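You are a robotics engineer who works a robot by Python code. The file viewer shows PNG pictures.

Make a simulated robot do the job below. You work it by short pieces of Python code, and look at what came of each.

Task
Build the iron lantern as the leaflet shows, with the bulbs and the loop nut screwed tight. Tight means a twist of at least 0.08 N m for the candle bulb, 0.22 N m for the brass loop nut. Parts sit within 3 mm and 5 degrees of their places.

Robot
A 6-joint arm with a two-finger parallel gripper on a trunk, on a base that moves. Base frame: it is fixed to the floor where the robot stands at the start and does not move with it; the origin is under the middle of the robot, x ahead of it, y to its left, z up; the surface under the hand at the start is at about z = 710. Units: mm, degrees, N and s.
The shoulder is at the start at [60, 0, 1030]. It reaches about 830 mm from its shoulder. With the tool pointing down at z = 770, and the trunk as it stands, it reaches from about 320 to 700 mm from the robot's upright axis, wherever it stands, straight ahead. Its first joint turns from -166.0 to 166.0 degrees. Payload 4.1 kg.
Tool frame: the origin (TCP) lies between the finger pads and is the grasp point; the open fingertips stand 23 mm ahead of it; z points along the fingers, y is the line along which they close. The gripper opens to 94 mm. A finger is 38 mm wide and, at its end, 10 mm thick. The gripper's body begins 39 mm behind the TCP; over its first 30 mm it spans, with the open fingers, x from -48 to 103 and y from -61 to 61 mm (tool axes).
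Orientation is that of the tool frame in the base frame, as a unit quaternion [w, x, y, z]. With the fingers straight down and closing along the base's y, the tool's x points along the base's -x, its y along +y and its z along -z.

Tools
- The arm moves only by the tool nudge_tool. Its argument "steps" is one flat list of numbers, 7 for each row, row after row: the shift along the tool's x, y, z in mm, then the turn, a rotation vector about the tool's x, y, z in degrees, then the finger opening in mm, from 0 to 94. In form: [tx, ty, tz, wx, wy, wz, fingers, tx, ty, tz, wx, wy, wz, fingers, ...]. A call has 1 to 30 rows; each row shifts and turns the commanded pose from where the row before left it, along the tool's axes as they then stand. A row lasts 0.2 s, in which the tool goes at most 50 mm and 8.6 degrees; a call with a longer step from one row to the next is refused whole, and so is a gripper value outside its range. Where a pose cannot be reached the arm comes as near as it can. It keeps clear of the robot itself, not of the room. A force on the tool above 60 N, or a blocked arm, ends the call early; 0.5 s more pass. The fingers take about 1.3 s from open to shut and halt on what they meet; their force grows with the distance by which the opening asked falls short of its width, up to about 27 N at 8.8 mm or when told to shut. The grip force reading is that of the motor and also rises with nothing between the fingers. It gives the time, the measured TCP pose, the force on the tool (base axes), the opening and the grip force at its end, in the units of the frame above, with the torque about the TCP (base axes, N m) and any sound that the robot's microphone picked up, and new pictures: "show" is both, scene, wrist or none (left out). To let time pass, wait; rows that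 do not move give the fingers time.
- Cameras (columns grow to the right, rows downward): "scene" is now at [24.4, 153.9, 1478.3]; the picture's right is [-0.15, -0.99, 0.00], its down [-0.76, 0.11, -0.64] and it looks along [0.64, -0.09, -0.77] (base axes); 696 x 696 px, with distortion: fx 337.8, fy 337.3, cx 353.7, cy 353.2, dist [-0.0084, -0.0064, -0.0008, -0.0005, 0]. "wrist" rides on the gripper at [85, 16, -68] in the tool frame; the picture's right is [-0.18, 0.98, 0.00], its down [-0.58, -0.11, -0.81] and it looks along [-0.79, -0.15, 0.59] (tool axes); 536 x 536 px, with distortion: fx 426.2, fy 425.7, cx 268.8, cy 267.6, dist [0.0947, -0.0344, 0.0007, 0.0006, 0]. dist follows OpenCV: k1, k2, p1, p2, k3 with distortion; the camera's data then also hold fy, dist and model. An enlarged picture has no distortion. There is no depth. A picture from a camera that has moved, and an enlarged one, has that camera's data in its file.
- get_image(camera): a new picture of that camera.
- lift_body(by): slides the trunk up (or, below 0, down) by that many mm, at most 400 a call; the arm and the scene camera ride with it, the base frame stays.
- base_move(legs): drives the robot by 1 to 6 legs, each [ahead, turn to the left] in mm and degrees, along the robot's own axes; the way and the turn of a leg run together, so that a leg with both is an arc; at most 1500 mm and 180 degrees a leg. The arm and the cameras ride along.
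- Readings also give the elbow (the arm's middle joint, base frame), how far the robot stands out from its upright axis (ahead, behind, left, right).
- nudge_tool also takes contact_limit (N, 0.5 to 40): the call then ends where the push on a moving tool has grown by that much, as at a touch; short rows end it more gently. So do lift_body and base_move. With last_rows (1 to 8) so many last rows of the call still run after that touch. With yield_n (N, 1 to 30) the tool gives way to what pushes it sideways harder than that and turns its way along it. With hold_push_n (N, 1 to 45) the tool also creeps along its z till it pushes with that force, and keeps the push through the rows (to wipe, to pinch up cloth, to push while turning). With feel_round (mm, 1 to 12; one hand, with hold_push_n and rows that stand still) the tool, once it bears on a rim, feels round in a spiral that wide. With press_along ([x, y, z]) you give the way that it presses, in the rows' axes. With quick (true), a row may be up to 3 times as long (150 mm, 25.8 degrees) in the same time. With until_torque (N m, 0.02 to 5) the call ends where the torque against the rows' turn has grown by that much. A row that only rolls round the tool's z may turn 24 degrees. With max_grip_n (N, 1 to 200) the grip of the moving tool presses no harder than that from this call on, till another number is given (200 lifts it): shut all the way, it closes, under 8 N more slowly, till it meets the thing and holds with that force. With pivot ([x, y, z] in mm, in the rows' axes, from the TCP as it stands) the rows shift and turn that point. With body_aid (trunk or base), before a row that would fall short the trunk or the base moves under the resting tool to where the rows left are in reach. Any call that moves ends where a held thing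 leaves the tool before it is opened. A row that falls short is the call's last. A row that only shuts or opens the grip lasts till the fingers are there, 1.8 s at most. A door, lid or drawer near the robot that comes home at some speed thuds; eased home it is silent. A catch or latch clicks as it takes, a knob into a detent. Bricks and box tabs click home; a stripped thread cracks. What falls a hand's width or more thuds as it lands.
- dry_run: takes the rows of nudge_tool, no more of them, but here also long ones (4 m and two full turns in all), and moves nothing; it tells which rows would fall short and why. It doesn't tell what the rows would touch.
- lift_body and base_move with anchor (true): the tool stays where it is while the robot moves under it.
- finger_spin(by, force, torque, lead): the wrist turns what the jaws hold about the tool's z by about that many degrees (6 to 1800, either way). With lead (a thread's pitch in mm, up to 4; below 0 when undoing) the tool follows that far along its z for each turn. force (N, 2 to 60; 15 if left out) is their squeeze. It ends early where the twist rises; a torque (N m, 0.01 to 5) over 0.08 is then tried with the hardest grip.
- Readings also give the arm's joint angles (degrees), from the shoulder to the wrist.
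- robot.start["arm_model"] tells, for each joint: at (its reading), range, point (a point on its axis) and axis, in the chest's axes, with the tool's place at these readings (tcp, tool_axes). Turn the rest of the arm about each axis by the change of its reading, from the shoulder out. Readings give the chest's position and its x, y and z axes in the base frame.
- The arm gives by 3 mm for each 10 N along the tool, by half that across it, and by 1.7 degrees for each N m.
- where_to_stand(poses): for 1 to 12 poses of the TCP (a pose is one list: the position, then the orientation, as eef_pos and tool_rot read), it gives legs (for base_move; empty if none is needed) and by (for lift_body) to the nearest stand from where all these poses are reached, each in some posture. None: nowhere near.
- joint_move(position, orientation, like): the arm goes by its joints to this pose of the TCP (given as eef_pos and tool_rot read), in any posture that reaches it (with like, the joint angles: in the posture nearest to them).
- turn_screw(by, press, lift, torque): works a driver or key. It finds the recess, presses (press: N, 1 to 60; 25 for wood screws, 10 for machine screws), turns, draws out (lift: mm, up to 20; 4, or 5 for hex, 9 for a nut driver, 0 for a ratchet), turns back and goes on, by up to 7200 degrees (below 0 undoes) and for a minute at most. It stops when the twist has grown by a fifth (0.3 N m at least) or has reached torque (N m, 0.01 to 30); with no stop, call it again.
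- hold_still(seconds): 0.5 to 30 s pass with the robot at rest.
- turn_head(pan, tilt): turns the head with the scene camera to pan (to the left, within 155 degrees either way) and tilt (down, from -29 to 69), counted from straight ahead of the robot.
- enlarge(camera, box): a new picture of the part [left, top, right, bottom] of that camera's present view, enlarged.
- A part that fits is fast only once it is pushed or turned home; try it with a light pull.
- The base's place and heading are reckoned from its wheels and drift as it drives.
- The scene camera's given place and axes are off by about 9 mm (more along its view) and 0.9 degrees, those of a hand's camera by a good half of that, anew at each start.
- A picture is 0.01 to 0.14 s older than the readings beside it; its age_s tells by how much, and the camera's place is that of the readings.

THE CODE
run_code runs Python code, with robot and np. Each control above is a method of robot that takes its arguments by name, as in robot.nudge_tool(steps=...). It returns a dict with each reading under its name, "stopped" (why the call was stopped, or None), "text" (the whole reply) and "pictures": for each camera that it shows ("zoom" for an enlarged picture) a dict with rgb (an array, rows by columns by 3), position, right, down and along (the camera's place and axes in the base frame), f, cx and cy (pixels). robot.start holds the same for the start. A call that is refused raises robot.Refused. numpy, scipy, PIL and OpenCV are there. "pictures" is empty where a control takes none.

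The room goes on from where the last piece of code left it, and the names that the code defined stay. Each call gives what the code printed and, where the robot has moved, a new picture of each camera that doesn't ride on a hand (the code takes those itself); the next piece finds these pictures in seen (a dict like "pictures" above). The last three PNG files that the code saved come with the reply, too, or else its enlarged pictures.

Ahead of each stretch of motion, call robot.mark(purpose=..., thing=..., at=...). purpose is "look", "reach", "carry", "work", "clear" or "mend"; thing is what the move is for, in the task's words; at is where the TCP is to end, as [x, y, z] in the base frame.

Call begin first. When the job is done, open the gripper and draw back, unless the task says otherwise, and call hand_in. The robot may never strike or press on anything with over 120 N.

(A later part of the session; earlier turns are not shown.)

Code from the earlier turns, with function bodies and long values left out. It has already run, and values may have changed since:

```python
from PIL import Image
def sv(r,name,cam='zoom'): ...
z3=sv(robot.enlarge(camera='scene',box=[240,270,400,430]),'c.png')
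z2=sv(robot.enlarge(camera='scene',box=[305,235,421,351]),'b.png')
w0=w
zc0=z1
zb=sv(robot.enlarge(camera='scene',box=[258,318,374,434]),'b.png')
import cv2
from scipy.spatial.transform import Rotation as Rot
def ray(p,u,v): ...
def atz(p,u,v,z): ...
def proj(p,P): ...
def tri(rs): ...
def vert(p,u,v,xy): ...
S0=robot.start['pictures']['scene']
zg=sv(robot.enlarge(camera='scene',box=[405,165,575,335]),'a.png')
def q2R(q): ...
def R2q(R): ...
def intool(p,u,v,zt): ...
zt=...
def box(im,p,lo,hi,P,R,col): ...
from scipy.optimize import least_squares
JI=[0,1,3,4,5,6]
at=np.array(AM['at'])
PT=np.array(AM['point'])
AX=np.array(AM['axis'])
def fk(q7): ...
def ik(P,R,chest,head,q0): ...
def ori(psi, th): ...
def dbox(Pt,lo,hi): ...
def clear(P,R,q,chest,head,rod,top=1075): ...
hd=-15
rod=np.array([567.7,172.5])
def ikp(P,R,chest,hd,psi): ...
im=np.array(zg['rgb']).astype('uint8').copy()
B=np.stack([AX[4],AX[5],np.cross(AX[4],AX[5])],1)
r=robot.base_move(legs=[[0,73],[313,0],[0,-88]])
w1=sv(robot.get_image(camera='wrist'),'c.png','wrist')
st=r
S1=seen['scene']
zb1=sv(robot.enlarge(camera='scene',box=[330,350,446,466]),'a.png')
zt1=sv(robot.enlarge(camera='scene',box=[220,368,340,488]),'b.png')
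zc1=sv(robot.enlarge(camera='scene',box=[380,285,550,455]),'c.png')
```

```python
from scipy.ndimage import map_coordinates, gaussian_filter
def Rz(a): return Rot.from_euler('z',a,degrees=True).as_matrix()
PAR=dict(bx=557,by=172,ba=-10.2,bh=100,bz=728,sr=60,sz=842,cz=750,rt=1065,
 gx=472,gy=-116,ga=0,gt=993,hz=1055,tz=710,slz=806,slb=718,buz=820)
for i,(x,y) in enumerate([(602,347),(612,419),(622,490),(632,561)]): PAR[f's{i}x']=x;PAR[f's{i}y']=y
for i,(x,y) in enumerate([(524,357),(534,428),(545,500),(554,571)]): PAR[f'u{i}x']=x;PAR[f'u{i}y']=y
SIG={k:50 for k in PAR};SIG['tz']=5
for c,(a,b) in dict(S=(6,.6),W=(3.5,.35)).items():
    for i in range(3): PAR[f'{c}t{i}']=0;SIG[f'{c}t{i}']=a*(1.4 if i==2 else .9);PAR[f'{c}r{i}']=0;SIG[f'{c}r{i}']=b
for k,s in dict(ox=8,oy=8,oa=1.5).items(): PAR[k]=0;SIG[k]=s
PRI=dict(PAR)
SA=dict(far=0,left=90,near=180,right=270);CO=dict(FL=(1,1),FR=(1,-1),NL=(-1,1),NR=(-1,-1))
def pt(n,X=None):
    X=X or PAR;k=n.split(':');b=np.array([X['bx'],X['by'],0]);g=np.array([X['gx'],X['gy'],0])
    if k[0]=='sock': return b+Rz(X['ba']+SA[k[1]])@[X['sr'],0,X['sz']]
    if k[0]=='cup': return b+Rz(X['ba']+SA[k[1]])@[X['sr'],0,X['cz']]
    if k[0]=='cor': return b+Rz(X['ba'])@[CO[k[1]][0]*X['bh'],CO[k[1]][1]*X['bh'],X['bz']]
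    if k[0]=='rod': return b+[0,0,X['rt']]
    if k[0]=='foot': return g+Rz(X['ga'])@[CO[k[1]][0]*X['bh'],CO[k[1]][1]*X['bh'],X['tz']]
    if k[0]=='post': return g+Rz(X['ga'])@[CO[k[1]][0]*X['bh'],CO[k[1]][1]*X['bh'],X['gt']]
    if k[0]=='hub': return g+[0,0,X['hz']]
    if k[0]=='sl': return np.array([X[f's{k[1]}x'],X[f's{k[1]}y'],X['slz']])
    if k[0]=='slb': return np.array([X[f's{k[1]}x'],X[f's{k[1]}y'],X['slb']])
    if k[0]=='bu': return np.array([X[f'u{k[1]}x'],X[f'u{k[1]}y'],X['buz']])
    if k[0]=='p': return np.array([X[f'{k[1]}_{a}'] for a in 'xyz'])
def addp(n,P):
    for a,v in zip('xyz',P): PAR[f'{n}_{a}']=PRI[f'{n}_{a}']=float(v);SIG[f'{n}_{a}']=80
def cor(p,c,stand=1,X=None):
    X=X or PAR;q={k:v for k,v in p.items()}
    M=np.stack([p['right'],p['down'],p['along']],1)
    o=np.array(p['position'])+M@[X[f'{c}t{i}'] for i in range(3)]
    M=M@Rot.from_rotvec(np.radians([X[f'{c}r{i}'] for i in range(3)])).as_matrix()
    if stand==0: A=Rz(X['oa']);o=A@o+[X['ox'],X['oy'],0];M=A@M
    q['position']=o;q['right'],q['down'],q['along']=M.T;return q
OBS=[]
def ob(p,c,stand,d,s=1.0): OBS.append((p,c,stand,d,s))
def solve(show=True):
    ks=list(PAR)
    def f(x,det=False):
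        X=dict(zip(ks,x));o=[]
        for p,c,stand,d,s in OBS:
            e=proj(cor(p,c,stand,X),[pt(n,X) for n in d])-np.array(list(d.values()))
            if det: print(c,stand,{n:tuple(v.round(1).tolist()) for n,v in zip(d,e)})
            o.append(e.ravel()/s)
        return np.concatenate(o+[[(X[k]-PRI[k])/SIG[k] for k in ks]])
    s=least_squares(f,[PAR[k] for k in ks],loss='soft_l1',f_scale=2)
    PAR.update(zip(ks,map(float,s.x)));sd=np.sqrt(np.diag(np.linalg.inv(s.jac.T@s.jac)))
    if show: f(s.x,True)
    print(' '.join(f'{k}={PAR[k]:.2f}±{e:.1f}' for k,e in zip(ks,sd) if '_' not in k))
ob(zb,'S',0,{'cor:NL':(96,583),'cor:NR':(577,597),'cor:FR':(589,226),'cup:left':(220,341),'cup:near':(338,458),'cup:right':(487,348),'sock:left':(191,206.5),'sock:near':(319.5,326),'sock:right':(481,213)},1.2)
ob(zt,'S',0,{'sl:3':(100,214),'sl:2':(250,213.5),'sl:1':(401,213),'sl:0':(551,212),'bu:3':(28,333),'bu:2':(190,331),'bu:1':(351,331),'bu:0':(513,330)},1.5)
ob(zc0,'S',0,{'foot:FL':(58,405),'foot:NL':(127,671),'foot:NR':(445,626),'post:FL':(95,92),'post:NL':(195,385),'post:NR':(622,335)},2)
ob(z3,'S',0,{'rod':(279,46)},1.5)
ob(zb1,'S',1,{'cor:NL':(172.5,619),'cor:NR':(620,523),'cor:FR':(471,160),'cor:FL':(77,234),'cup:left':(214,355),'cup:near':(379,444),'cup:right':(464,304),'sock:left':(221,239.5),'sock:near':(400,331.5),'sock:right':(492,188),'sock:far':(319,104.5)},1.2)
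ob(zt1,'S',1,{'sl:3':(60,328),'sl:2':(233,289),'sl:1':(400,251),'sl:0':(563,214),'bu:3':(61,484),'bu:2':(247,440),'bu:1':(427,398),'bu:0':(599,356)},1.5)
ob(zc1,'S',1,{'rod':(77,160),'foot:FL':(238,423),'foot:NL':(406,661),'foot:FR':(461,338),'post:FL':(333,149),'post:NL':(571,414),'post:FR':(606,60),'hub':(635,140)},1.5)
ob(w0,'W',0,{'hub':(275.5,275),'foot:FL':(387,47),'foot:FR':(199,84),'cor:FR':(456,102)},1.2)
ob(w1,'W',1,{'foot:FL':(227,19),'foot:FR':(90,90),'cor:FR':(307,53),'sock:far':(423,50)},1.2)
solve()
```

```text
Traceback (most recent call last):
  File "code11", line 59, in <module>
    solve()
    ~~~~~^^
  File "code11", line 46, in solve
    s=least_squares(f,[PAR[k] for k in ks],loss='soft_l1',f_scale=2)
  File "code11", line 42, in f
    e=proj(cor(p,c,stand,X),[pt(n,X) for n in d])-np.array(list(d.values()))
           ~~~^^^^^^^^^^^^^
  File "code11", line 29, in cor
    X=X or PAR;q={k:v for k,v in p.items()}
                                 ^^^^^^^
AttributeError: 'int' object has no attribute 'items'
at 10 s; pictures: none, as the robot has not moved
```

```python
OBS[1]=(z2,'S',0,{'sl:3':(132.5,274),'sl:2':(272,273),'sl:1':(412,272.5),'sl:0':(551,272),'bu:3':(66,384),'bu:2':(216,383),'bu:1':(366,382),'bu:0':(516,381)},1.5)
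solve()
```

```text
S 0 {'cor:NL': (13.6, -59.4), 'cor:NR': (-30.4, -2.6), 'cor:FR': (64.2, 1.1), 'cup:left': (29.9, -26.6), 'cup:near': (-3.1, -10.7), 'cup:right': (26.4, 0.7), 'sock:left': (4.6, -26.6), 'sock:near': (-35.2, -10.7), 'sock:right': (-1.6, -1.1)}
S 0 {'sl:3': (-31.0, 2.3), 'sl:2': (-1.2, 6.6), 'sl:1': (-0.5, 70.9), 'sl:0': (-0.4, 147.6), 'bu:3': (-27.8, 2.3), 'bu:2': (-0.8, 14.1), 'bu:1': (-0.6, 86.1), 'bu:0': (-0.4, 162.2)}
S 0 {'foot:FL': (45.1, 37.9), 'foot:NL': (-3.2, 59.2), 'foot:NR': (42.6, 92.2), 'post:FL': (-11.6, 3.1), 'post:NL': (-87.1, 32.3), 'post:NR': (2.3, 52.6)}
S 0 {'rod': (-58.4, -1.0)}
S 1 {'cor:NL': (59.4, 0.9), 'cor:NR': (17.9, -40.9), 'cor:FR': (0.5, 1.0), 'cor:FL': (35.9, 42.0), 'cup:left': (21.5, 27.5), 'cup:near': (26.5, 7.4), 'cup:right': (15.1, -1.4), 'sock:left': (-4.4, 36.8), 'sock:near': (-0.4, 15.0), 'sock:right': (-12.9, 3.7), 'sock:far': (-16.7, 26.2)}
S 1 {'sl:3': (2.3, -499.8), 'sl:2': (0.1, -517.5), 'sl:1': (-0.6, -471.2), 'sl:0': (-0.8, -415.3), 'bu:3': (2.2, -531.4), 'bu:2': (-0.3, -544.5), 'bu:1': (-0.6, -494.6), 'bu:0': (-0.8, -441.7)}
S 1 {'rod': (-62.9, 40.8), 'foot:FL': (23.4, -1.9), 'foot:NL': (47.9, -38.8), 'foot:FR': (-0.7, -33.7), 'post:FL': (-33.8, -10.3), 'post:NL': (-11.3, -59.3), 'post:FR': (-58.9, -52.8), 'hub': (-74.4, -1.5)}
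W 0 {'hub': (0.2, -0.1), 'foot:FL': (0.9, -39.9), 'foot:FR': (-42.3, -56.7), 'cor:FR': (-2.4, 1.1)}
W 1 {'foot:FL': (0.8, 1.0), 'foot:FR': (28.1, 13.9), 'cor:FR': (11.5, -0.2), 'sock:far': (-1.1, 4.2)}
bx=464.77±7.2 by=168.28±4.0 ba=-1.64±1.2 bh=47.77±2.5 bz=952.46±12.8 sr=29.90±1.4 sz=1010.53±10.3 cz=966.33±12.1 rt=1112.73±7.5 gx=441.26±6.6 gy=20.10±8.2 ga=11.40±1.6 gt=1084.57±8.1 hz=1093.59±7.6 tz=941.29±13.1 slz=355.86±106.1 slb=718.00±50.0 buz=365.81±95.6 s0x=1281.09±117.6 s0y=202.39±23.9 s1x=1355.31±130.6 s1y=314.12±17.1 s2x=1422.50±143.3 s2y=435.72±16.0 s3x=1418.91±145.9 s3y=571.17±24.3 u0x=1149.63±91.8 u0y=206.72±20.8 u1x=1211.47±102.1 u1y=318.82±15.1 u2x=1275.34±113.7 u2y=441.52±15.3 u3x=1277.08±118.4 u3y=576.79±23.1 St0=148.41±8.6 Sr0=0.44±0.5 St1=-3.17±5.6 Sr1=-8.18±1.0 St2=234.10±14.0 Sr2=1.50±0.6 Wt0=2.58±3.5 Wr0=-4.53±0.7 Wt1=-43.79±7.0 Wr1=1.67±0.7 Wt2=-5.66±5.9 Wr2=0.55±0.4 ox=76.37±5.4 oy=-0.91±5.0 oa=16.92±1.2
at 10 s; pictures: none, as the robot has not moved
```

```python
tmp=robot.enlarge(camera='scene',box=[143,320,273,450])['pictures']['zoom']
zt0={k:zb[k] for k in ('position','right','down','along')};zt0.update({k:tmp[k] for k in ('f','cx','cy')})
OBS[1]=(zt0,'S',0,{'sl:3':(100,214),'sl:2':(250,213.5),'sl:1':(401,213),'sl:0':(551,212),'bu:3':(28,333),'bu:2':(190,331),'bu:1':(351,331),'bu:0':(513,330)},1.5)
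PAR.update(PRI);solve()
```

```text
S 0 {'cor:NL': (-0.1, 0.8), 'cor:NR': (0.5, -0.0), 'cor:FR': (0.1, -0.4), 'cup:left': (-0.3, 0.3), 'cup:near': (1.4, -0.5), 'cup:right': (0.2, 0.1), 'sock:left': (-0.8, -0.4), 'sock:near': (-0.3, 0.0), 'sock:right': (-0.4, 0.2)}
S 0 {'sl:3': (0.1, 0.3), 'sl:2': (0.5, 0.2), 'sl:1': (-0.3, -0.3), 'sl:0': (-0.2, -0.3), 'bu:3': (0.4, -0.7), 'bu:2': (0.4, 0.1), 'bu:1': (0.5, -0.0), 'bu:0': (-0.9, -0.6)}
S 0 {'foot:FL': (-0.5, -0.5), 'foot:NL': (-0.1, -0.8), 'foot:NR': (-0.0, -0.8), 'post:FL': (0.1, 0.5), 'post:NL': (1.8, 0.9), 'post:NR': (-1.4, -0.4)}
S 0 {'rod': (0.1, 0.4)}
S 1 {'cor:NL': (0.2, 0.1), 'cor:NR': (-0.3, -0.4), 'cor:FR': (0.0, 0.2), 'cor:FL': (0.3, -0.7), 'cup:left': (0.2, -0.7), 'cup:near': (-0.2, -0.4), 'cup:right': (0.3, 1.1), 'sock:left': (0.0, -0.4), 'sock:near': (0.2, 0.6), 'sock:right': (-0.5, 0.2), 'sock:far': (-0.3, 0.2)}
S 1 {'sl:3': (-0.1, -0.2), 'sl:2': (-0.4, 0.1), 'sl:1': (0.3, 0.1), 'sl:0': (0.2, 0.2), 'bu:3': (-0.1, 0.7), 'bu:2': (-0.3, 0.1), 'bu:1': (-0.4, 0.2), 'bu:0': (0.9, 0.1)}
S 1 {'rod': (-0.3, -0.6), 'foot:FL': (-0.3, 0.5), 'foot:NL': (-0.2, 0.5), 'foot:FR': (-0.2, 1.0), 'post:FL': (-0.3, -0.2), 'post:NL': (-0.0, -0.1), 'post:FR': (0.6, -0.4), 'hub': (0.3, -0.5)}
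W 0 {'hub': (-0.2, -0.3), 'foot:FL': (0.7, 0.3), 'foot:FR': (-0.1, -0.5), 'cor:FR': (0.5, -1.1)}
W 1 {'foot:FL': (-0.0, 0.7), 'foot:FR': (-0.3, 0.1), 'cor:FR': (-0.5, 0.1), 'sock:far': (-0.1, 0.7)}
bx=553.75±4.0 by=178.70±3.2 ba=-9.37±0.3 bh=100.20±0.8 bz=734.02±3.9 sr=58.12±0.5 sz=860.31±3.4 cz=769.70±3.8 rt=1074.16±3.1 gx=477.89±4.3 gy=-109.40±3.9 ga=0.91±0.3 gt=992.62±3.1 hz=1051.56±3.0 tz=712.70±4.1 slz=804.36±3.6 slb=718.00±50.0 buz=817.05±3.5 s0x=602.17±4.1 s0y=355.08±3.6 s1x=611.02±4.2 s1y=426.68±3.8 s2x=619.91±4.3 s2y=498.24±4.1 s3x=628.98±4.4 s3y=569.79±4.4 u0x=524.19±3.9 u0y=363.76±3.5 u1x=532.79±4.0 u1y=434.97±3.7 u2x=542.22±4.1 u2y=506.43±4.0 u3x=551.09±4.3 u3y=578.08±4.3 St0=-4.05±3.5 Sr0=0.19±0.1 St1=-0.48±3.1 Sr1=0.07±0.2 St2=2.11±5.6 Sr2=-0.23±0.2 Wt0=-1.56±2.9 Wr0=-0.15±0.2 Wt1=-1.00±2.7 Wr1=0.03±0.2 Wt2=1.26±3.9 Wr2=-0.05±0.2 ox=-1.10±1.6 oy=-1.42±2.0 oa=0.61±0.1
at 10 s; pictures: 020_zoom.png
```

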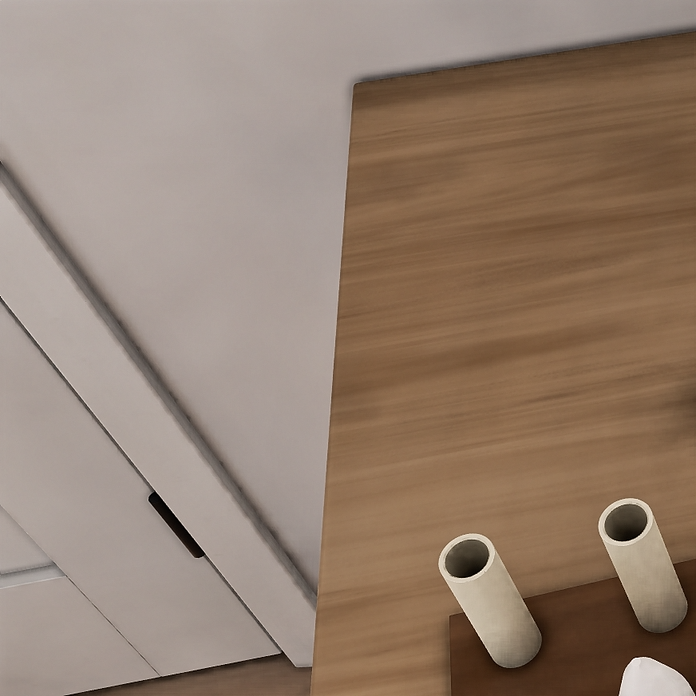

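```python
from scipy.interpolate import PchipInterpolator
LF=[tri([ray(cor(S0,'S',0),*a),ray(cor(S1,'S',1),*b)]) for a,b in [((270,237),(309.5,278)),((276.5,342),(325,377))]]
print(LF)
ST=dict(st)
def upd(r):
    global ST
    ST=dict(r);return r
def cur(): return np.array(ST['eef_pos'],float),q2R(ST['tool_rot'])
def chest_(): 
    a=ST['chest axes'];return np.array(ST['chest position'],float),np.degrees(np.arctan2(a[0][1],a[0][0]))
def line(a,b,r,n=None):
    a=np.array(a,float);b=np.array(b,float);n=n or int(np.linalg.norm(b-a)/5)+2
    return np.c_[np.linspace(a,b,n),np.full(n,r)]
def bulbpts(xy,tip): return np.array([[xy[0],xy[1],tip-d,r] for d,r in [(3,4),(12,8),(24,12),(36,16),(48,18),(60,16.5),(72,12)]])
WORLD=dict(sl={0,1,2,3},bu={0,1,2,3},inb=set(),cage=True,nut=True)
def obstacles(skip=()):
    O={};b=pt('rod')
    O['rod']=np.r_[line([b[0],b[1],740],b-[0,0,28],6.5),line(b-[0,0,28],b,4.5)]
    for n in SA:
        s=pt('sock:'+n);O['sock:'+n]=line([s[0],s[1],770],s-[0,0,9],13)
        if n in WORLD['inb']: O['inb:'+n]=bulbpts(s,s[2]+86)
    for i in WORLD['sl']: s=pt(f'sl:{i}');O[f'sl:{i}']=line([s[0],s[1],725],s-[0,0,8],13.5)
    for i in WORLD['bu']: s=pt(f'bu:{i}');O[f'bu:{i}']=bulbpts(s,s[2]+1)
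    if WORLD['cage']:
        o=['FL','FR','NR','NL'];O['cage']=np.concatenate([np.r_[line(pt('foot:'+a),pt('post:'+a),8),line(pt('post:'+a),pt('post:'+c),8),line(pt('post:'+a),pt('hub'),7)] for a,c in zip(o,o[1:]+o[:1])])
    dl=Rz(PAR['ba'])@[0,-430,0]
    O['leaflet']=np.concatenate([line(LF[0][0]+dl*t,LF[1][0]+dl*t,4,20) for t in np.linspace(0,1,25)])
    return {k:v for k,v in O.items() if k not in skip}
def clr(P,R,g,q,O,held=None,ch=None):
    chest,head=ch or chest_();Rc=Rz(head);_,_,Ts=fk(q);out={}
    Bf=np.stack([AX[4],AX[5],np.cross(AX[4],AX[5])],1);Bw=np.stack([AX[6],AX[5],np.cross(AX[6],AX[5])],1)
    for n,o in O.items():
        T=(o[:,:3]-P)@R;L=(o[:,:3]-chest)@Rc
        F=((L-Ts[4][1])@Ts[4][0]-PT[5])@Bf;W=((L-Ts[5][1])@Ts[5][0]-PT[5])@Bw
        Ta=T.copy();Ta[:,1]=abs(Ta[:,1])
        d={'body':dbox(T,[-28,-48,-96],[28,48,-39]),'bump':dbox(T,[-48,-25,-96],[0,25,-39]),'cam':dbox(T,[60,-2,-100],[104,33,-50]),
           'fing':dbox(Ta,[-20,g/2,-40],[20,g/2+14,23]),
           'fore':np.minimum(dbox(F,[-90,-40,-35],[25,40,35]),dbox(F,[-300,-46,-46],[-90,46,46])),'wrist':dbox(W,[-31,-45,-34],[82,45,34])}
        if held is not None:
            d['held']=(np.linalg.norm(T[:,None]-held[None,:,:3],axis=2)-held[None,:,3]).min(1)
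        for k,v in d.items(): out[(k,n)]=float((v-o[:,3]).min())
    return out
def plan(wps,v=42,w=8.0,ease=True,start=None):
    # wps: (P,psi,theta,grip); smooth path from the present pose
    P,R=start or cur();psi=np.degrees(np.arctan2(-R[0,1]*-1,-R[1,1]));
    h=np.cross(R[:,1],[0,0,-1]);psi=np.degrees(np.arctan2(h[1],h[0]));psi=(psi-CUR['psi']+180)%360-180+CUR['psi']
    th=np.degrees(np.arctan2(-R[2,0],-R[2,2]));dR=Rot.from_matrix(ori(psi,th).T@R).as_rotvec()
    K=np.array([np.r_[P,psi,th,CUR['g']]]+[np.r_[a,b,c,d] for a,b,c,d in wps],float)
    cost=lambda D: np.maximum(np.linalg.norm(D[:,:3],axis=1)/v,np.linalg.norm(D[:,3:5],axis=1)/w)
    s=np.r_[0,np.cumsum(cost(np.diff(K,axis=0))+1e-3)];f=PchipInterpolator(s,K)
    u=np.linspace(0,s[-1],600);c=np.r_[0,np.cumsum(cost(np.diff(f(u),axis=0))+1e-9)]
    n=max(1,int(np.ceil(c[-1])));wt=np.ones(n)
    if ease:
        n=max(2,int(np.ceil(c[-1]+1.1)));wt=np.ones(n);wt[0]=.5;wt[-1]=.4
    t=np.cumsum(wt)/wt.sum();X=f(np.interp(t*c[-1],c,u))
    return [(x[:3],ori(x[3],x[4])@Rot.from_rotvec(dR*(1-k)).as_matrix(),x[5],x[3]) for x,k in zip(X,t)]
def rows(path,start=None):
    P,R=start or cur();o=[]
    for p,r,g,*_ in path:
        o+=list(R.T@(p-P))+list(Rot.from_matrix(R.T@r).as_rotvec(degrees=True))+[float(np.clip(g,0,94))];P,R=p,r
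    return [float(x) for x in o]
def check(path,skip=(),held=None,width=None,q0=None,ch=None,n=5):
    O=obstacles(skip);q=np.array(ST['joint angles']) if q0 is None else q0;m={};Q=[];E=0
    for i,(p,r,g,*_) in enumerate(path):
        q,e=ik(p,r,*(ch or chest_()),q);Q.append(q[JI]);E=max(E,e)
        for k,v in clr(p,r,width or g,q,O,held,ch).items():
            if v<m.get(k,(1e9,))[0]: m[k]=(round(v),i)
    Q=np.array(Q);print('rows',len(path),'ikerr',round(E,1),'qmin',Q.min(0).round(),'qmax',Q.max(0).round(),'maxstep',abs(np.diff(Q,axis=0)).max(0).round() if len(Q)>1 else '')
    print(sorted(m.items(),key=lambda a:a[1])[:n]);return q
CUR=dict(psi=166,g=94)
def brief(r):
    print('t',r['t'],'stopped',r['stopped'],'pos',r['eef_pos'],'F',r['wrist_force'],'T',r['ft_torque'],'grip',r['grip_width'],r['gripper_force'],'q',r['joint angles'],'chest',r['chest position'])
    known=('t:','eef_pos','tool_rot','wrist_force','ft_torque','grip_width','gripper_force','joint angles','elbow','trunk travel','robot x','stands out','chest','head pan')
    for l in r['text'].split('\n'):
        if not l.startswith(known): print('  >',l)
def run(path,quiet=False,**kw):
    r=upd(robot.nudge_tool(steps=rows(path),**kw));CUR['g']=path[-1][2];CUR['psi']=path[-1][3]
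    P,R=cur()
    if not quiet:
        brief(r);print('  err',P-path[-1][0],Rot.from_matrix(R@path[-1][1].T).as_rotvec(degrees=True))
    return r
pA=plan([([440,215,975],172,5,94)]);check(pA)
print(robot.dry_run(steps=rows(pA))['text'])
```

```text
[(array([888.07, 269.04, 975.8 ]), [np.float64(0.08942749880919373), np.float64(0.08942749880922755)]), (array([739.47, 292.8 , 715.74]), [np.float64(2.285678343358958), np.float64(2.285678343358811)])]
rows 7 ikerr 0.0 qmin [ -1.  -1. 112.   0.  30. -16.] qmax [ 15.   6. 139.   1.  67.  -6.] maxstep [3. 3. 6. 0. 7. 2.]
[(('bump', 'rod'), (52, 3)), (('fing', 'rod'), (59, 1)), (('body', 'rod'), (71, 3)), (('wrist', 'rod'), (83, 4)), (('fing', 'sock:near'), (100, 6))]
every row is in reach
at 10 s; pictures: scene
```

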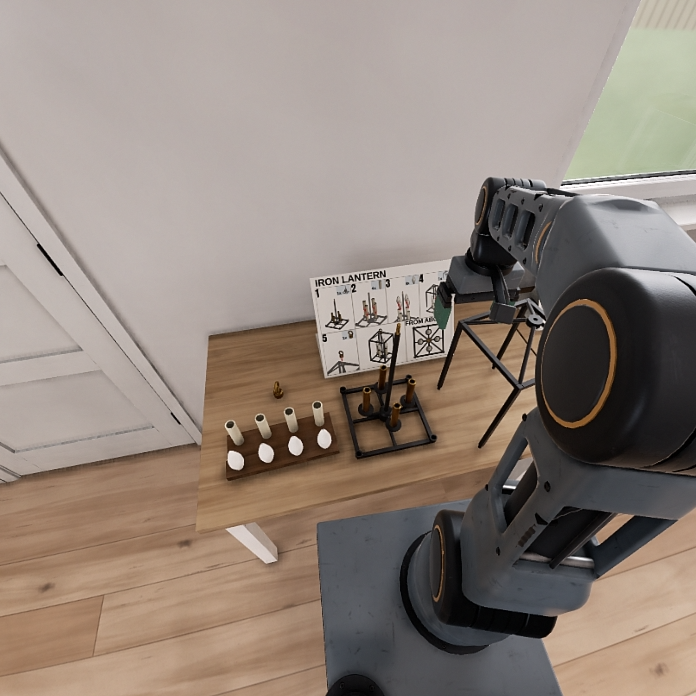

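```python
P1,R1=np.array(st['eef_pos']),q2R(st['tool_rot'])
WT=R1.T@(w1['position']-P1);WR=R1.T@np.stack([w1['right'],w1['down'],w1['along']],1);print(WT,WR)
def wcam(P,R):
    q={k:v for k,v in w1.items() if k!='rgb'};q['position']=P+R@WT;q['right'],q['down'],q['along']=(R@WR).T;return cor(q,'W')
pA=plan([([455,212,980],172,3,94)])
print(proj(wcam(*pA[-1][:2]),[pt('sock:'+n) for n in SA]))
robot.mark(purpose='reach',thing='first sleeve',at=[602,355,787])
r=run(pA)
w2=sv(robot.get_image(camera='wrist'),'c.png','wrist')
```

```text
[ 85.15  16.39 -69.  ] [[-0.18 -0.58 -0.79]
 [ 0.98 -0.11 -0.15]
 [-0.   -0.81  0.59]]
[[281.43 246.11]
 [365.47 179.17]
 [249.9  110.24]
 [177.43 201.84]]
t 12.2 stopped None pos [454.4, 212.1, 980.6] F [-0.1, 1.0, 1.0] T [-0.02, 0.0, 0.02] grip 94.0 0.1 q [-1.3, 7.9, 0.0, 134.8, 0.2, 34.5, -4.7] chest [84.4, 296.5, 1099.7]
  > joints allow a turn about the tool's z of: [170.0, -160.0]
  err [-0.6  0.1  0.6] [-0.12  0.14 -0.04]
at 12 s; pictures: scene, c.png
```

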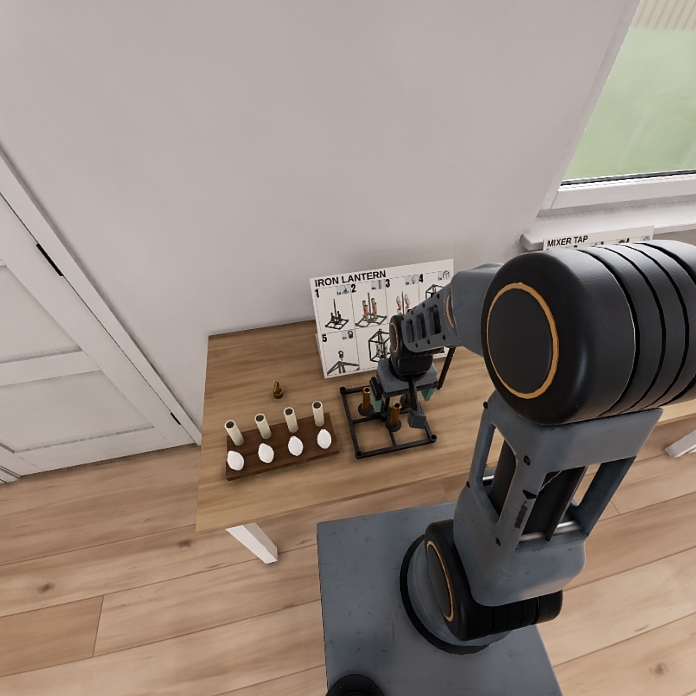

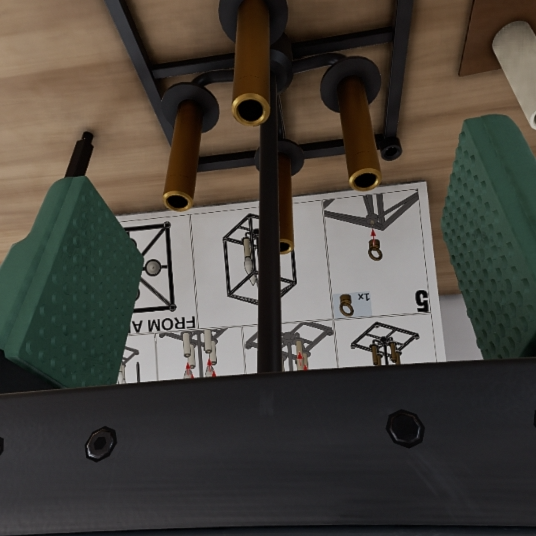

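```python
def circ(C,r,n=72,U=None):
    a=np.linspace(0,2*np.pi,n,endpoint=False);U=np.eye(3) if U is None else U
    return np.array(C)+r*(np.outer(np.cos(a),U[:,0])+np.outer(np.sin(a),U[:,1]))
def fitc(p,c,C,r,sign,stand=1,rng=2.0,draw=None,uv0=None,fixr=False,arc=None):
    # fit a level circle's edge; sign=+1: brighter outside.  returns pixel of centre, radius
    pc=cor(p,c,stand);g=gaussian_filter(np.asarray(p['rgb'],float).mean(2),.8);C=np.array(C,float)
    if uv0 is not None: C=atz(pc,*uv0,C[2])
    a=np.linspace(0,2*np.pi,72,endpoint=False)
    if arc is not None: a=np.radians(np.linspace(*arc,72))
    D=np.c_[np.cos(a),np.sin(a),0*a]
    for rg in (rng,min(rng,1.0),.6):
        ds=np.linspace(-rg,rg,61);E=[];Wt=[]
        for d in D:
            uv=proj(pc,C+np.outer(r+ds,d))
            if uv.min()<1 or uv.max()>g.shape[0]-2: continue
            v=np.gradient(map_coordinates(g,[uv[:,1],uv[:,0]],order=3,prefilter=False))
            v=v*sign if sign else abs(v);i=v.argmax()
            if 0<i<60: E.append(C[:2]+(r+ds[i])*d[:2]);Wt.append(v[i])
        E=np.array(E);Wt=np.minimum(np.array(Wt)/np.median(Wt),1)
        s=least_squares(lambda x:Wt*(np.linalg.norm(E-x[:2],axis=1)-(r if fixr else x[2])),[C[0],C[1],r],loss='cauchy',f_scale=.15)
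        C[:2]=s.x[:2];r=r if fixr else s.x[2]
    if draw is not None:
        for u in proj(pc,circ(C,r,36)): cv2.circle(draw,(int(round(u[0])),int(round(u[1]))),0,(0,255,0),1)
    return tuple(proj(pc,C)[0]),round(r,2),C,round(float(np.median(abs(s.fun))),2)
def zoom(cam,c,h):
    N=536 if cam=='wrist' else 696;x=int(np.clip(c[0]-h,0,N-2*h));y=int(np.clip(c[1]-h,0,N-2*h))
    return robot.enlarge(camera=cam,box=[x,y,x+2*h,y+2*h])['pictures']['zoom']
def img(p): return np.array(p['rgb']).astype('uint8').copy()
w2z=zoom('wrist',(280,130),130);im=img(w2z);d={}
for n in ('left','near','right'):
    o=fitc(w2z,'W',pt('sock:'+n),6,1,draw=im);print(n,o);d['sock:'+n]=o[0]
    print(fitc(w2z,'W',o[2],9.5,0,draw=im,rng=1))
for n in ['cor:FL','cup:left','cup:right']:
    u=proj(cor(w2z,'W'),pt(n))[0];print(n,u);cv2.drawMarker(im,tuple(map(int,u.round())),(255,0,0),0,8)
Image.fromarray(im).save('a.png')
```

```text
left ((np.float64(444.32005606874105), np.float64(365.8713114188322)), np.float64(6.14), array([564.36, 235.75, 860.31]), 0.03)
((np.float64(444.2847683585739), np.float64(365.3732281807925)), np.float64(9.57), array([564.16, 235.77, 860.31]), 0.04)
near ((np.float64(207.36407387988058), np.float64(222.36120941428806)), np.float64(6.29), array([496.97, 187.96, 860.31]), 0.07)
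((np.float64(207.8448795088256), np.float64(222.5721231521258)), np.float64(9.56), array([497.07, 188.05, 860.31]), 0.02)
right ((np.float64(56.62771338590227), np.float64(409.64979491437)), np.float64(6.12), array([544.91, 120.91, 860.31]), 0.03)
((np.float64(56.65189056305232), np.float64(409.19337361095245)), np.float64(9.58), array([544.72, 121.02, 860.31]), 0.03)
cor:FL [497.02 308.22]
cup:left [410.75 172.64]
cup:right [ 84.82 219.66]
at 12 s; pictures: a.png
```

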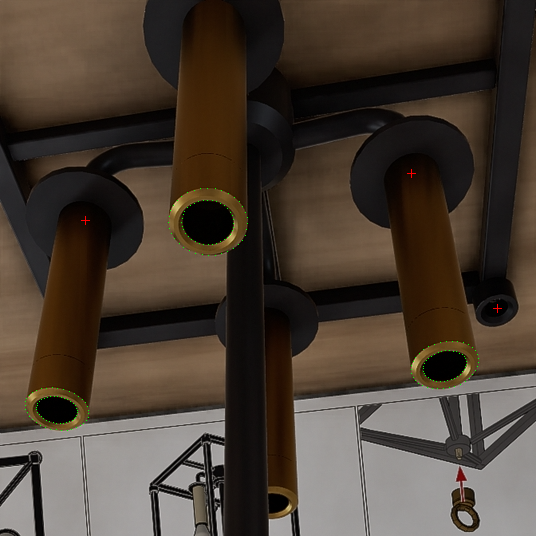

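```python
d={'sock:'+n:fitc(w2z,'W',pt('sock:'+n),9.57,0,rng=1.2,uv0=d['sock:'+n])[0] for n in ('left','near','right')};d['cor:FL']=(497,309)
ob(w2z,'W',1,d,0.8)
s0=pt('sl:0');G=s0-[0,0,17];Rg=ori(222,15)
p1=plan([([528,318,905],203,10,80)]);q=check(p1)
p2=plan([(G-62*Rg[:,2],222,15,48)],start=p1[-1][:2]);check(p2,q0=q)
print(proj(wcam(*p1[-1][:2]),[pt(f'sl:{i}') for i in range(4)]))
r=run(p1);w3=sv(robot.get_image(camera='wrist'),'a.png','wrist')
w3z=[zoom('wrist',u,60) for u in proj(cor(w3,'W'),[pt('sl:0'),pt('sl:1')])]
r=run(plan([(G-62*Rg[:,2],222,15,48)]));w4=sv(robot.get_image(camera='wrist'),'b.png','wrist')
w4z=zoom('wrist',proj(cor(w4,'W'),pt('sl:0'))[0],80)
```

```text
rows 6 ikerr 0.0 qmin [-18.   9. 126.   0.  18. -29.] qmax [ -3.  27. 135.  11.  32.  -6.] maxstep [4. 4. 3. 4. 4. 7.]
[(('fing', 'sock:left'), (33, 5)), (('fing', 'rod'), (40, 2)), (('bump', 'rod'), (45, 0)), (('body', 'rod'), (47, 2)), (('wrist', 'rod'), (51, 2))]
rows 4 ikerr 0.0 qmin [-18.  29. 112.  14.  16. -70.] qmax [-18.  42. 124.  34.  17. -36.] maxstep [ 0.  5.  5.  9.  1. 15.]
[(('fing', 'bu:0'), (20, 2)), (('fing', 'sock:left'), (23, 0)), (('fing', 'sl:0'), (25, 3)), (('fing', 'sl:1'), (44, 3)), (('body', 'sock:left'), (47, 2))]
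[[302.89 156.18]
 [417.94 180.8 ]
 [517.02 201.16]
 [603.62 218.88]]
t 13.9 stopped None pos [528.1, 319.4, 905.0] F [0.0, -0.4, 0.1] T [-0.02, 0.03, -0.01] grip 80.9 0.0 q [-17.8, 26.6, 0.0, 126.1, 10.3, 17.9, -28.4] chest [84.5, 296.4, 1099.7]
  > joints allow a turn about the tool's z of: [200.0, -140.0]
  err [0.1 1.4 0. ] [ 0.01 -0.19 -0.18]
t 15.1 stopped None pos [590.7, 343.3, 847.8] F [-0.1, -0.2, 0.3] T [0.01, 0.01, -0.05] grip 48.3 0.1 q [-18.1, 42.3, 0.0, 111.8, 33.7, 16.8, -69.5] chest [84.5, 296.4, 1099.7]
  > joints allow a turn about the tool's z of: [240.0, -100.0]
  err [ 0.45 -1.04  0.55] [0.07 0.12 0.23]
at 15 s; pictures: scene, a.png, b.png
```

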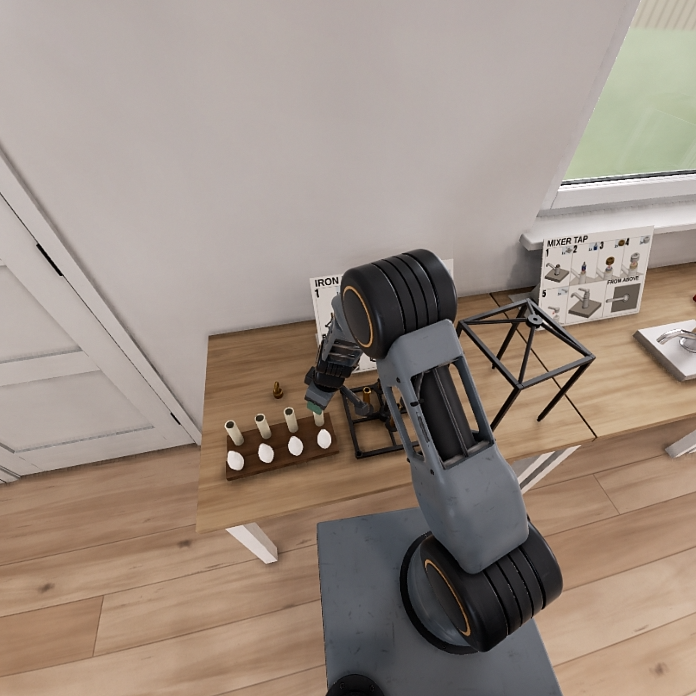

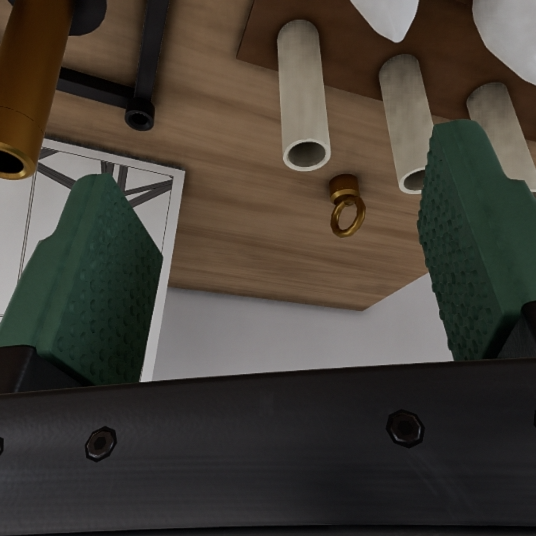

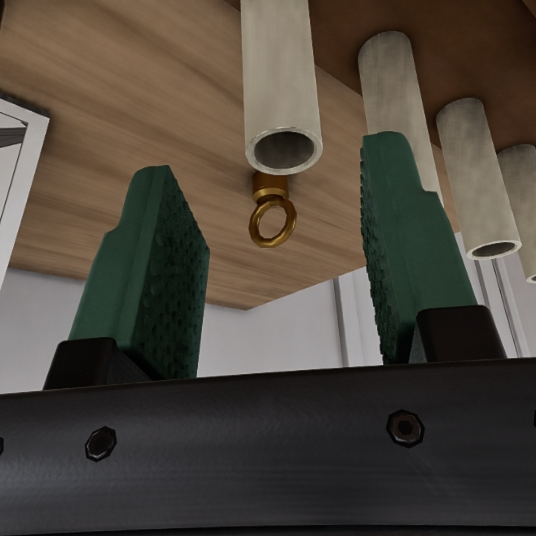

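```python
def view(name,*ps):
    for p in ps: p['vid']=name
    for i in range(3):
        for k,s in ((f'{name}_t{i}',.35),(f'{name}_r{i}',.06)): PAR[k]=PRI[k]=0.;SIG[k]=s
_cor0=cor
def cor(p,c,stand=1,X=None):
    X=X or PAR;q=_cor0(p,c,stand,X);v=p.get('vid')
    if v:
        q['position']=q['position']+[X[f'{v}_t{i}'] for i in range(3)]
        A=Rot.from_rotvec(np.radians([X[f'{v}_r{i}'] for i in range(3)])).as_matrix()
        for k in ('right','down','along'): q[k]=A@q[k]
    return q
view('v2',w2,w2z);view('v3',w3,*w3z);view('v4',w4,w4z)
ims=[]
for p,full,uv in ((w3z[0],w3,(306,154)),(w4z,w4,(284,151))):
    im=img(p);C=atz(cor(full,'W'),*uv,PAR['slz'])
    o=fitc(p,'W',C,10.3,1,draw=im);print(o);o2=fitc(p,'W',o[2],12.5,-1,draw=im,rng=.8);print(o2);ims.append(im)
    ob(p,'W',1,{'sl:0':o2[0]},1.0)
ob(w3,'W',1,{'cor:FL':(139,120)},1.0)
o=fitc(w4,'W',pt('sl:2'),10.3,1,uv0=(494,250));print(o);ob(w4,'W',1,{'sl:2':o[0]},.6)
zc2=zoom('scene',(525,360),80);Image.fromarray(img(zc2)).save('b.png')
Image.fromarray(np.hstack(ims)).save('a.png')
solve()
```

```text
((np.float64(288.1938368103098), np.float64(268.52564952361826)), np.float64(9.84), array([601.92, 357.17, 804.36]), 0.02)
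((np.float64(288.685409967146), np.float64(272.4966563875342)), np.float64(12.58), array([602.57, 357.43, 804.36]), 0.02)
((np.float64(287.1904634247654), np.float64(278.46288531767794)), np.float64(9.91), array([603.03, 357.59, 804.36]), 0.03)
((np.float64(287.85957643660487), np.float64(283.58479732693144)), np.float64(12.73), array([603.68, 358.1 , 804.36]), 0.04)
((np.float64(492.6392713466466), np.float64(249.27374664714736)), np.float64(9.79), array([622.13, 502.84, 804.36]), 0.13)
S 0 {'cor:NL': (0.1, 0.9), 'cor:NR': (0.4, 0.2), 'cor:FR': (0.2, -0.1), 'cup:left': (-0.0, 0.3), 'cup:near': (1.5, -0.5), 'cup:right': (0.1, 0.2), 'sock:left': (-0.6, -0.4), 'sock:near': (-0.3, -0.1), 'sock:right': (-0.6, 0.2)}
S 0 {'sl:3': (-0.0, 0.2), 'sl:2': (0.4, -0.2), 'sl:1': (-0.4, -0.4), 'sl:0': (-1.1, -0.3), 'bu:3': (0.4, -0.7), 'bu:2': (0.4, 0.1), 'bu:1': (0.5, -0.0), 'bu:0': (-0.9, -0.6)}
S 0 {'foot:FL': (-0.5, -0.5), 'foot:NL': (-0.1, -0.8), 'foot:NR': (-0.1, -0.9), 'post:FL': (0.1, 0.6), 'post:NL': (1.6, 1.0), 'post:NR': (-1.6, -0.3)}
S 0 {'rod': (-0.0, 0.5)}
S 1 {'cor:NL': (0.3, 0.1), 'cor:NR': (-0.4, -0.3), 'cor:FR': (0.1, 0.3), 'cor:FL': (0.4, -0.5), 'cup:left': (0.4, -0.8), 'cup:near': (-0.2, -0.5), 'cup:right': (0.2, 1.1), 'sock:left': (0.2, -0.5), 'sock:near': (0.1, 0.5), 'sock:right': (-0.5, 0.1), 'sock:far': (-0.2, 0.1)}
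S 1 {'sl:3': (-0.0, -0.2), 'sl:2': (-0.4, -0.2), 'sl:1': (0.4, 0.1), 'sl:0': (-0.4, 0.4), 'bu:3': (-0.2, 0.7), 'bu:2': (-0.4, 0.1), 'bu:1': (-0.4, 0.2), 'bu:0': (0.9, 0.1)}
S 1 {'rod': (-0.4, -0.6), 'foot:FL': (-0.2, 0.4), 'foot:NL': (-0.2, 0.4), 'foot:FR': (-0.2, 0.8), 'post:FL': (-0.3, -0.3), 'post:NL': (0.0, -0.1), 'post:FR': (0.6, -0.6), 'hub': (-0.0, 0.1)}
W 0 {'hub': (-0.5, 0.0), 'foot:FL': (0.9, 0.6), 'foot:FR': (-0.0, -0.7), 'cor:FR': (0.5, -0.8)}
W 1 {'foot:FL': (0.1, 0.5), 'foot:FR': (-0.4, -0.4), 'cor:FR': (-0.4, -0.1), 'sock:far': (0.1, 1.2)}
W 1 {'sock:left': (0.3, -0.2), 'sock:near': (-0.2, -0.1), 'sock:right': (0.2, 0.1), 'cor:FL': (-0.2, 0.1)}
W 1 {'sl:0': (-0.3, 0.1)}
W 1 {'sl:0': (0.1, -0.0)}
W 1 {'cor:FL': (0.1, 0.8)}
W 1 {'sl:2': (0.0, -0.1)}
bx=552.64±1.5 by=179.74±1.6 ba=-9.34±0.2 bh=100.36±0.4 bz=733.85±2.7 sr=58.18±0.2 sz=860.64±2.6 cz=769.76±2.7 rt=1074.90±2.7 gx=476.90±2.4 gy=-108.89±1.9 ga=0.97±0.3 gt=993.12±2.7 hz=1051.70±2.7 tz=712.69±2.9 slz=804.98±2.6 slb=718.00±50.0 buz=817.42±2.8 s0x=600.71±1.0 s0y=356.83±1.7 s1x=609.52±1.2 s1y=428.17±1.9 s2x=618.51±1.2 s2y=499.84±2.0 s3x=627.41±1.5 s3y=571.48±2.1 u0x=522.80±1.3 u0y=365.12±1.6 u1x=531.36±1.4 u1y=436.45±1.7 u2x=540.76±1.5 u2y=508.04±1.8 u3x=549.59±1.6 u3y=579.83±1.9 St0=-4.20±1.7 Sr0=0.17±0.1 St1=0.01±2.5 Sr1=0.03±0.2 St2=-0.41±2.7 Sr2=-0.26±0.2 Wt0=-1.30±1.3 Wr0=-0.23±0.1 Wt1=-2.04±2.4 Wr1=0.10±0.2 Wt2=-0.44±1.5 Wr2=-0.18±0.2 ox=-0.91±1.2 oy=-1.52±1.1 oa=0.62±0.1
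at 15 s; pictures: b.png, a.png
```

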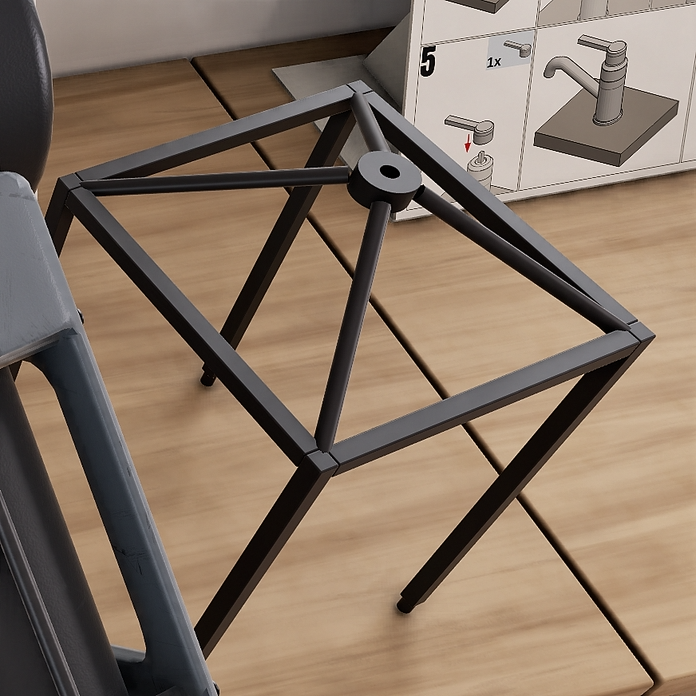

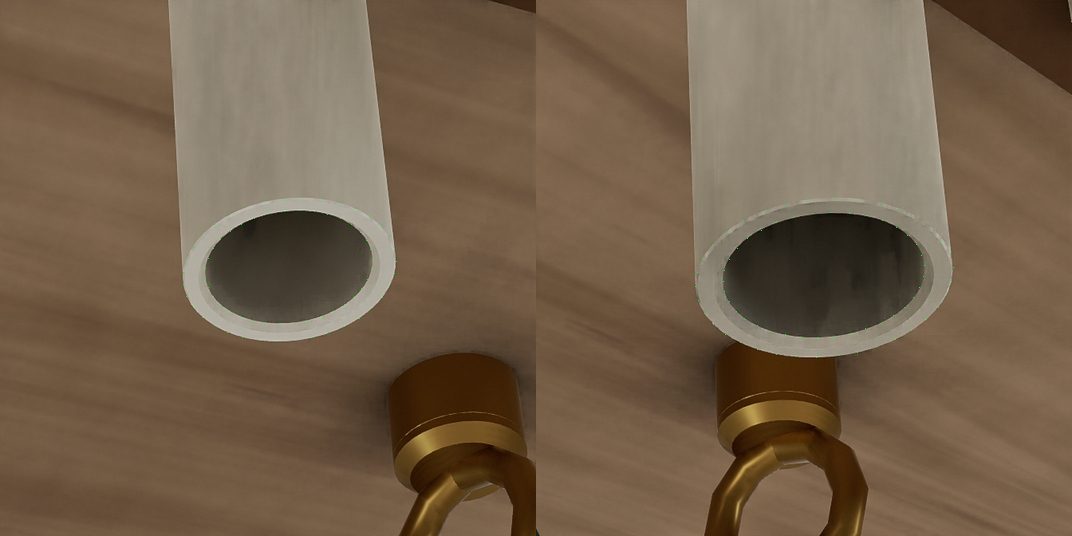

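```python
def meas(): return np.array(ST['eef_pos'],float),q2R(ST['tool_rot'])
Pm,Rm=meas();CMD=[Pm-np.array([-.05,.46,1.15]),Rot.from_rotvec(-np.array([-.04,.07,.01]),degrees=True).as_matrix()@Rm]
def cur(): return CMD[0].copy(),CMD[1].copy()
def run(path,quiet=False,**kw):
    r=upd(robot.nudge_tool(steps=rows(path),**kw));CUR['g']=path[-1][2];CUR['psi']=path[-1][3]
    P,R=meas()
    if r['stopped']: CMD[:]=[P,R]
    else: CMD[:]=[np.array(path[-1][0]),path[-1][1]]
    if not quiet or r['stopped']:
        brief(r);print('  err',P-path[-1][0],Rot.from_matrix(R@path[-1][1].T).as_rotvec(degrees=True))
    return r
def still(g,n=1): return [(CMD[0],CMD[1],g,CUR['psi'])]*n
G=pt('sl:0')-[0,0,17]
p=plan([(G,222,15,44)],v=25);check(p)
r=run(p);w5=sv(robot.get_image(camera='wrist'),'a.png','wrist')
im=img(w5)
for u in proj(cor(w5,'W'),circ(pt('sl:0'),12.5)): cv2.circle(im,tuple(map(int,u.round())),0,(255,0,0),1)
for u in proj(cor(w5,'W'),circ(pt('sl:0')-[0,0,86],12.5)): cv2.circle(im,tuple(map(int,u.round())),0,(255,0,0),1)
Image.fromarray(im).save('a.png')
```

```text
rows 4 ikerr 0.0 qmin [-20.  44. 106.  36.  13. -79.] qmax [-18.  53. 111.  45.  16. -72.] maxstep [1. 4. 2. 3. 1. 3.]
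[(('fing', 'sl:0'), (8, 1)), (('body', 'bu:0'), (14, 3)), (('body', 'sl:0'), (17, 3)), (('bump', 'sl:0'), (17, 3)), (('fing', 'sl:1'), (18, 3))]
t 16.3 stopped None pos [600.5, 357.8, 789.3] F [0.3, 0.0, -0.2] T [0.0, -0.02, -0.01] grip 45.0 0.0 q [-19.8, 52.6, 0.0, 105.9, 43.4, 12.9, -77.8] chest [84.5, 296.5, 1099.7]
  > joints allow a turn about the tool's z of: [250.0, -90.0]
  err [-0.21  0.97  1.32] [-0.01  0.11 -0.04]
at 16 s; pictures: scene, a.png
```

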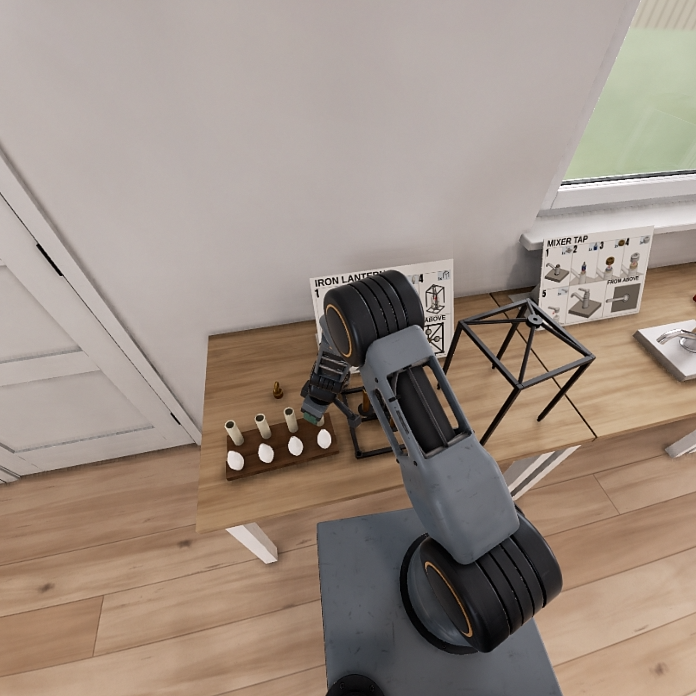

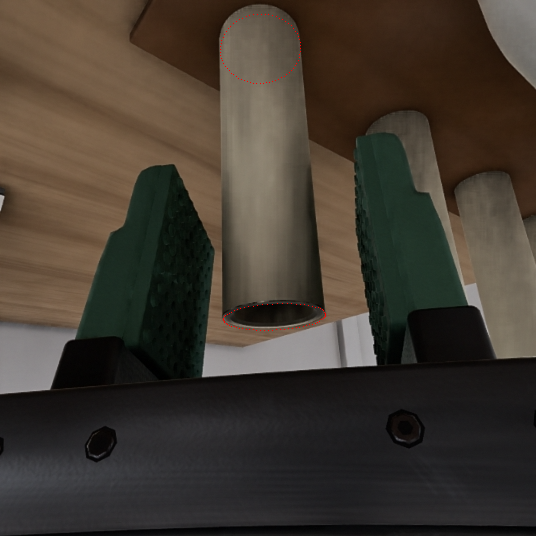

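```python
view('v5',w5)
def fitedges(p,pc,model,x0,sig,rngs=(6,3,1.5),draw=None,chan=None,sm=.8):
    # model(x)-> list of 3D polylines; fits x so their pictures lie on edges
    I=np.asarray(p['rgb'],float);I=np.stack([gaussian_filter(I[...,k],sm) for k in range(3)],2);x=np.array(x0,float);N=I.shape[0]
    for rg in rngs:
        U=[proj(pc,L) for L in model(x)];Nn=[]
        for u in U:
            t=np.gradient(u,axis=0);t/=np.linalg.norm(t,axis=1,keepdims=True)+1e-12;Nn.append(np.c_[-t[:,1],t[:,0]])
        U=np.concatenate(U);Nn=np.concatenate(Nn);ds=np.arange(-rg,rg+.01,.1)
        S=U[:,None]+ds[None,:,None]*Nn[:,None];ok=(S.min((1,2))>1)&(S.max((1,2))<N-2)
        V=np.stack([map_coordinates(I[...,k],[S[...,1],S[...,0]],order=3,prefilter=False,mode='nearest') for k in range(3)],2)
        Gd=np.linalg.norm(np.gradient(V,axis=1),axis=2);i=Gd.argmax(1);ok&=(i>0)&(i<len(ds)-1);w=Gd.max(1)
        w=np.minimum(w/np.percentile(w[ok],40),1)*ok;E=U+ds[i][:,None]*Nn
        f=lambda x:np.r_[w*((np.concatenate([proj(pc,L) for L in model(x)])-E)*Nn).sum(1),.5*(x-x0)/np.array(sig)]
        s=least_squares(f,x,loss='cauchy',f_scale=.5);x=s.x
    if draw is not None:
        for u in np.concatenate([proj(pc,L) for L in model(x)]):
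            if abs(u).max()<5e3: cv2.circle(draw,(int(round(u[0])),int(round(u[1]))),0,(0,255,0),1)
    return x,round(float(np.median(abs(s.fun[:len(ok)][ok]))),2),int(ok.sum())
def cylparts(o,top,ax,r,z0,z1,n=25):
    # silhouette lines; ax points down along the part
    v=o-top;v-=ax*(v@ax);D=np.linalg.norm(v);v/=D;s=np.cross(ax,v);a=np.arccos(r/D)
    return [top+np.outer(np.linspace(z0,z1,n),ax)+r*(np.cos(a)*v+k*np.sin(a)*s) for k in (1,-1)]
def arcpart(o,top,ax,r,z,a0,a1,n=25):
    v=o-top;v-=ax*(v@ax);v/=np.linalg.norm(v);s=np.cross(ax,v);a=np.radians(np.linspace(a0,a1,n))
    return top+z*ax+r*(np.outer(np.cos(a),v)+np.outer(np.sin(a),s))
def axis(a,b): v=np.array([np.tan(np.radians(a)),np.tan(np.radians(b)),-1]);return v/np.linalg.norm(v)
def fitsleeve(p,top0,tilt=(0,0),st=1.5,L=90,sL=.01,draw=None,rngs=(8,3,1.5)):
    pc=cor(p,'W');o=pc['position']
    def m(x):
        ax=axis(x[3],x[4]);return cylparts(o,x[:3],ax,12.5,2,86)+[arcpart(o,x[:3],ax,12.5,x[5],-75,75),arcpart(o,x[:3],ax,12.5,0,100,260)]
    return fitedges(p,pc,m,np.r_[top0,tilt,L],[5,5,5,st,st,sL],draw=draw,rngs=rngs)
im=img(w5);f5=fitsleeve(w5,pt('sl:0'),st=.01,sL=3,draw=im);print(f5,fitsleeve(w5,pt('sl:0'),sL=3),pt('sl:0'))
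def toolof(p):
    R=np.stack([p['right'],p['down'],p['along']],1)@WR.T;return p['position']-R@WT,R
P,R=toolof(w5);print('in tool',R.T@(f5[0][:3]-P))
Pm,_=meas();G=CMD[0]+np.r_[(f5[0][:2]-Pm[:2])*.7,-7]
r=run([(G,CMD[1],36,222),(G,CMD[1],0,222)]+[(G,CMD[1],0,222)]*3,max_grip_n=12)
w6=sv(robot.get_image(camera='wrist'),'a.png','wrist');im2=img(w6);f6=fitsleeve(w6,f5[0][:3],sL=3,draw=im2);print(f6)
P,R=toolof(w6);print('in tool',R.T@(f6[0][:3]-P),R.T@axis(*f6[0][3:5]))
Image.fromarray(np.hstack([im,im2])).save('a.png')
```

```text
(array([600.42, 356.42, 803.95,  -0.  ,   0.  ,  88.22]), 0.1, 98) (array([600.44, 356.41, 803.96,  -0.08,  -0.01,  88.11]), 0.1, 98) [600.71 356.83 804.98]
in tool [ -3.04  -0.19 -15.17]
t 18.6 stopped None pos [601.1, 356.7, 781.7] F [0.5, -0.6, 0.1] T [0.0, 0.02, 0.02] grip 24.1 11.2 q [-19.7, 53.7, 0.0, 105.3, 44.8, 12.5, -79.4] chest [84.5, 296.4, 1099.7]
  > mean force: [-0.08, 0.0, 0.57]
  > joints allow a turn about the tool's z of: [250.0, -90.0]
  err [0.45 0.84 0.72] [0.09 0.13 0.12]
(array([603.45, 357.5 , 804.15,  -2.36,  -0.61,  89.26]), 0.18, 91)
in tool [ -8.58  -0.72 -21.08] [0.29 0.02 0.96]
at 19 s; pictures: scene, a.png
```

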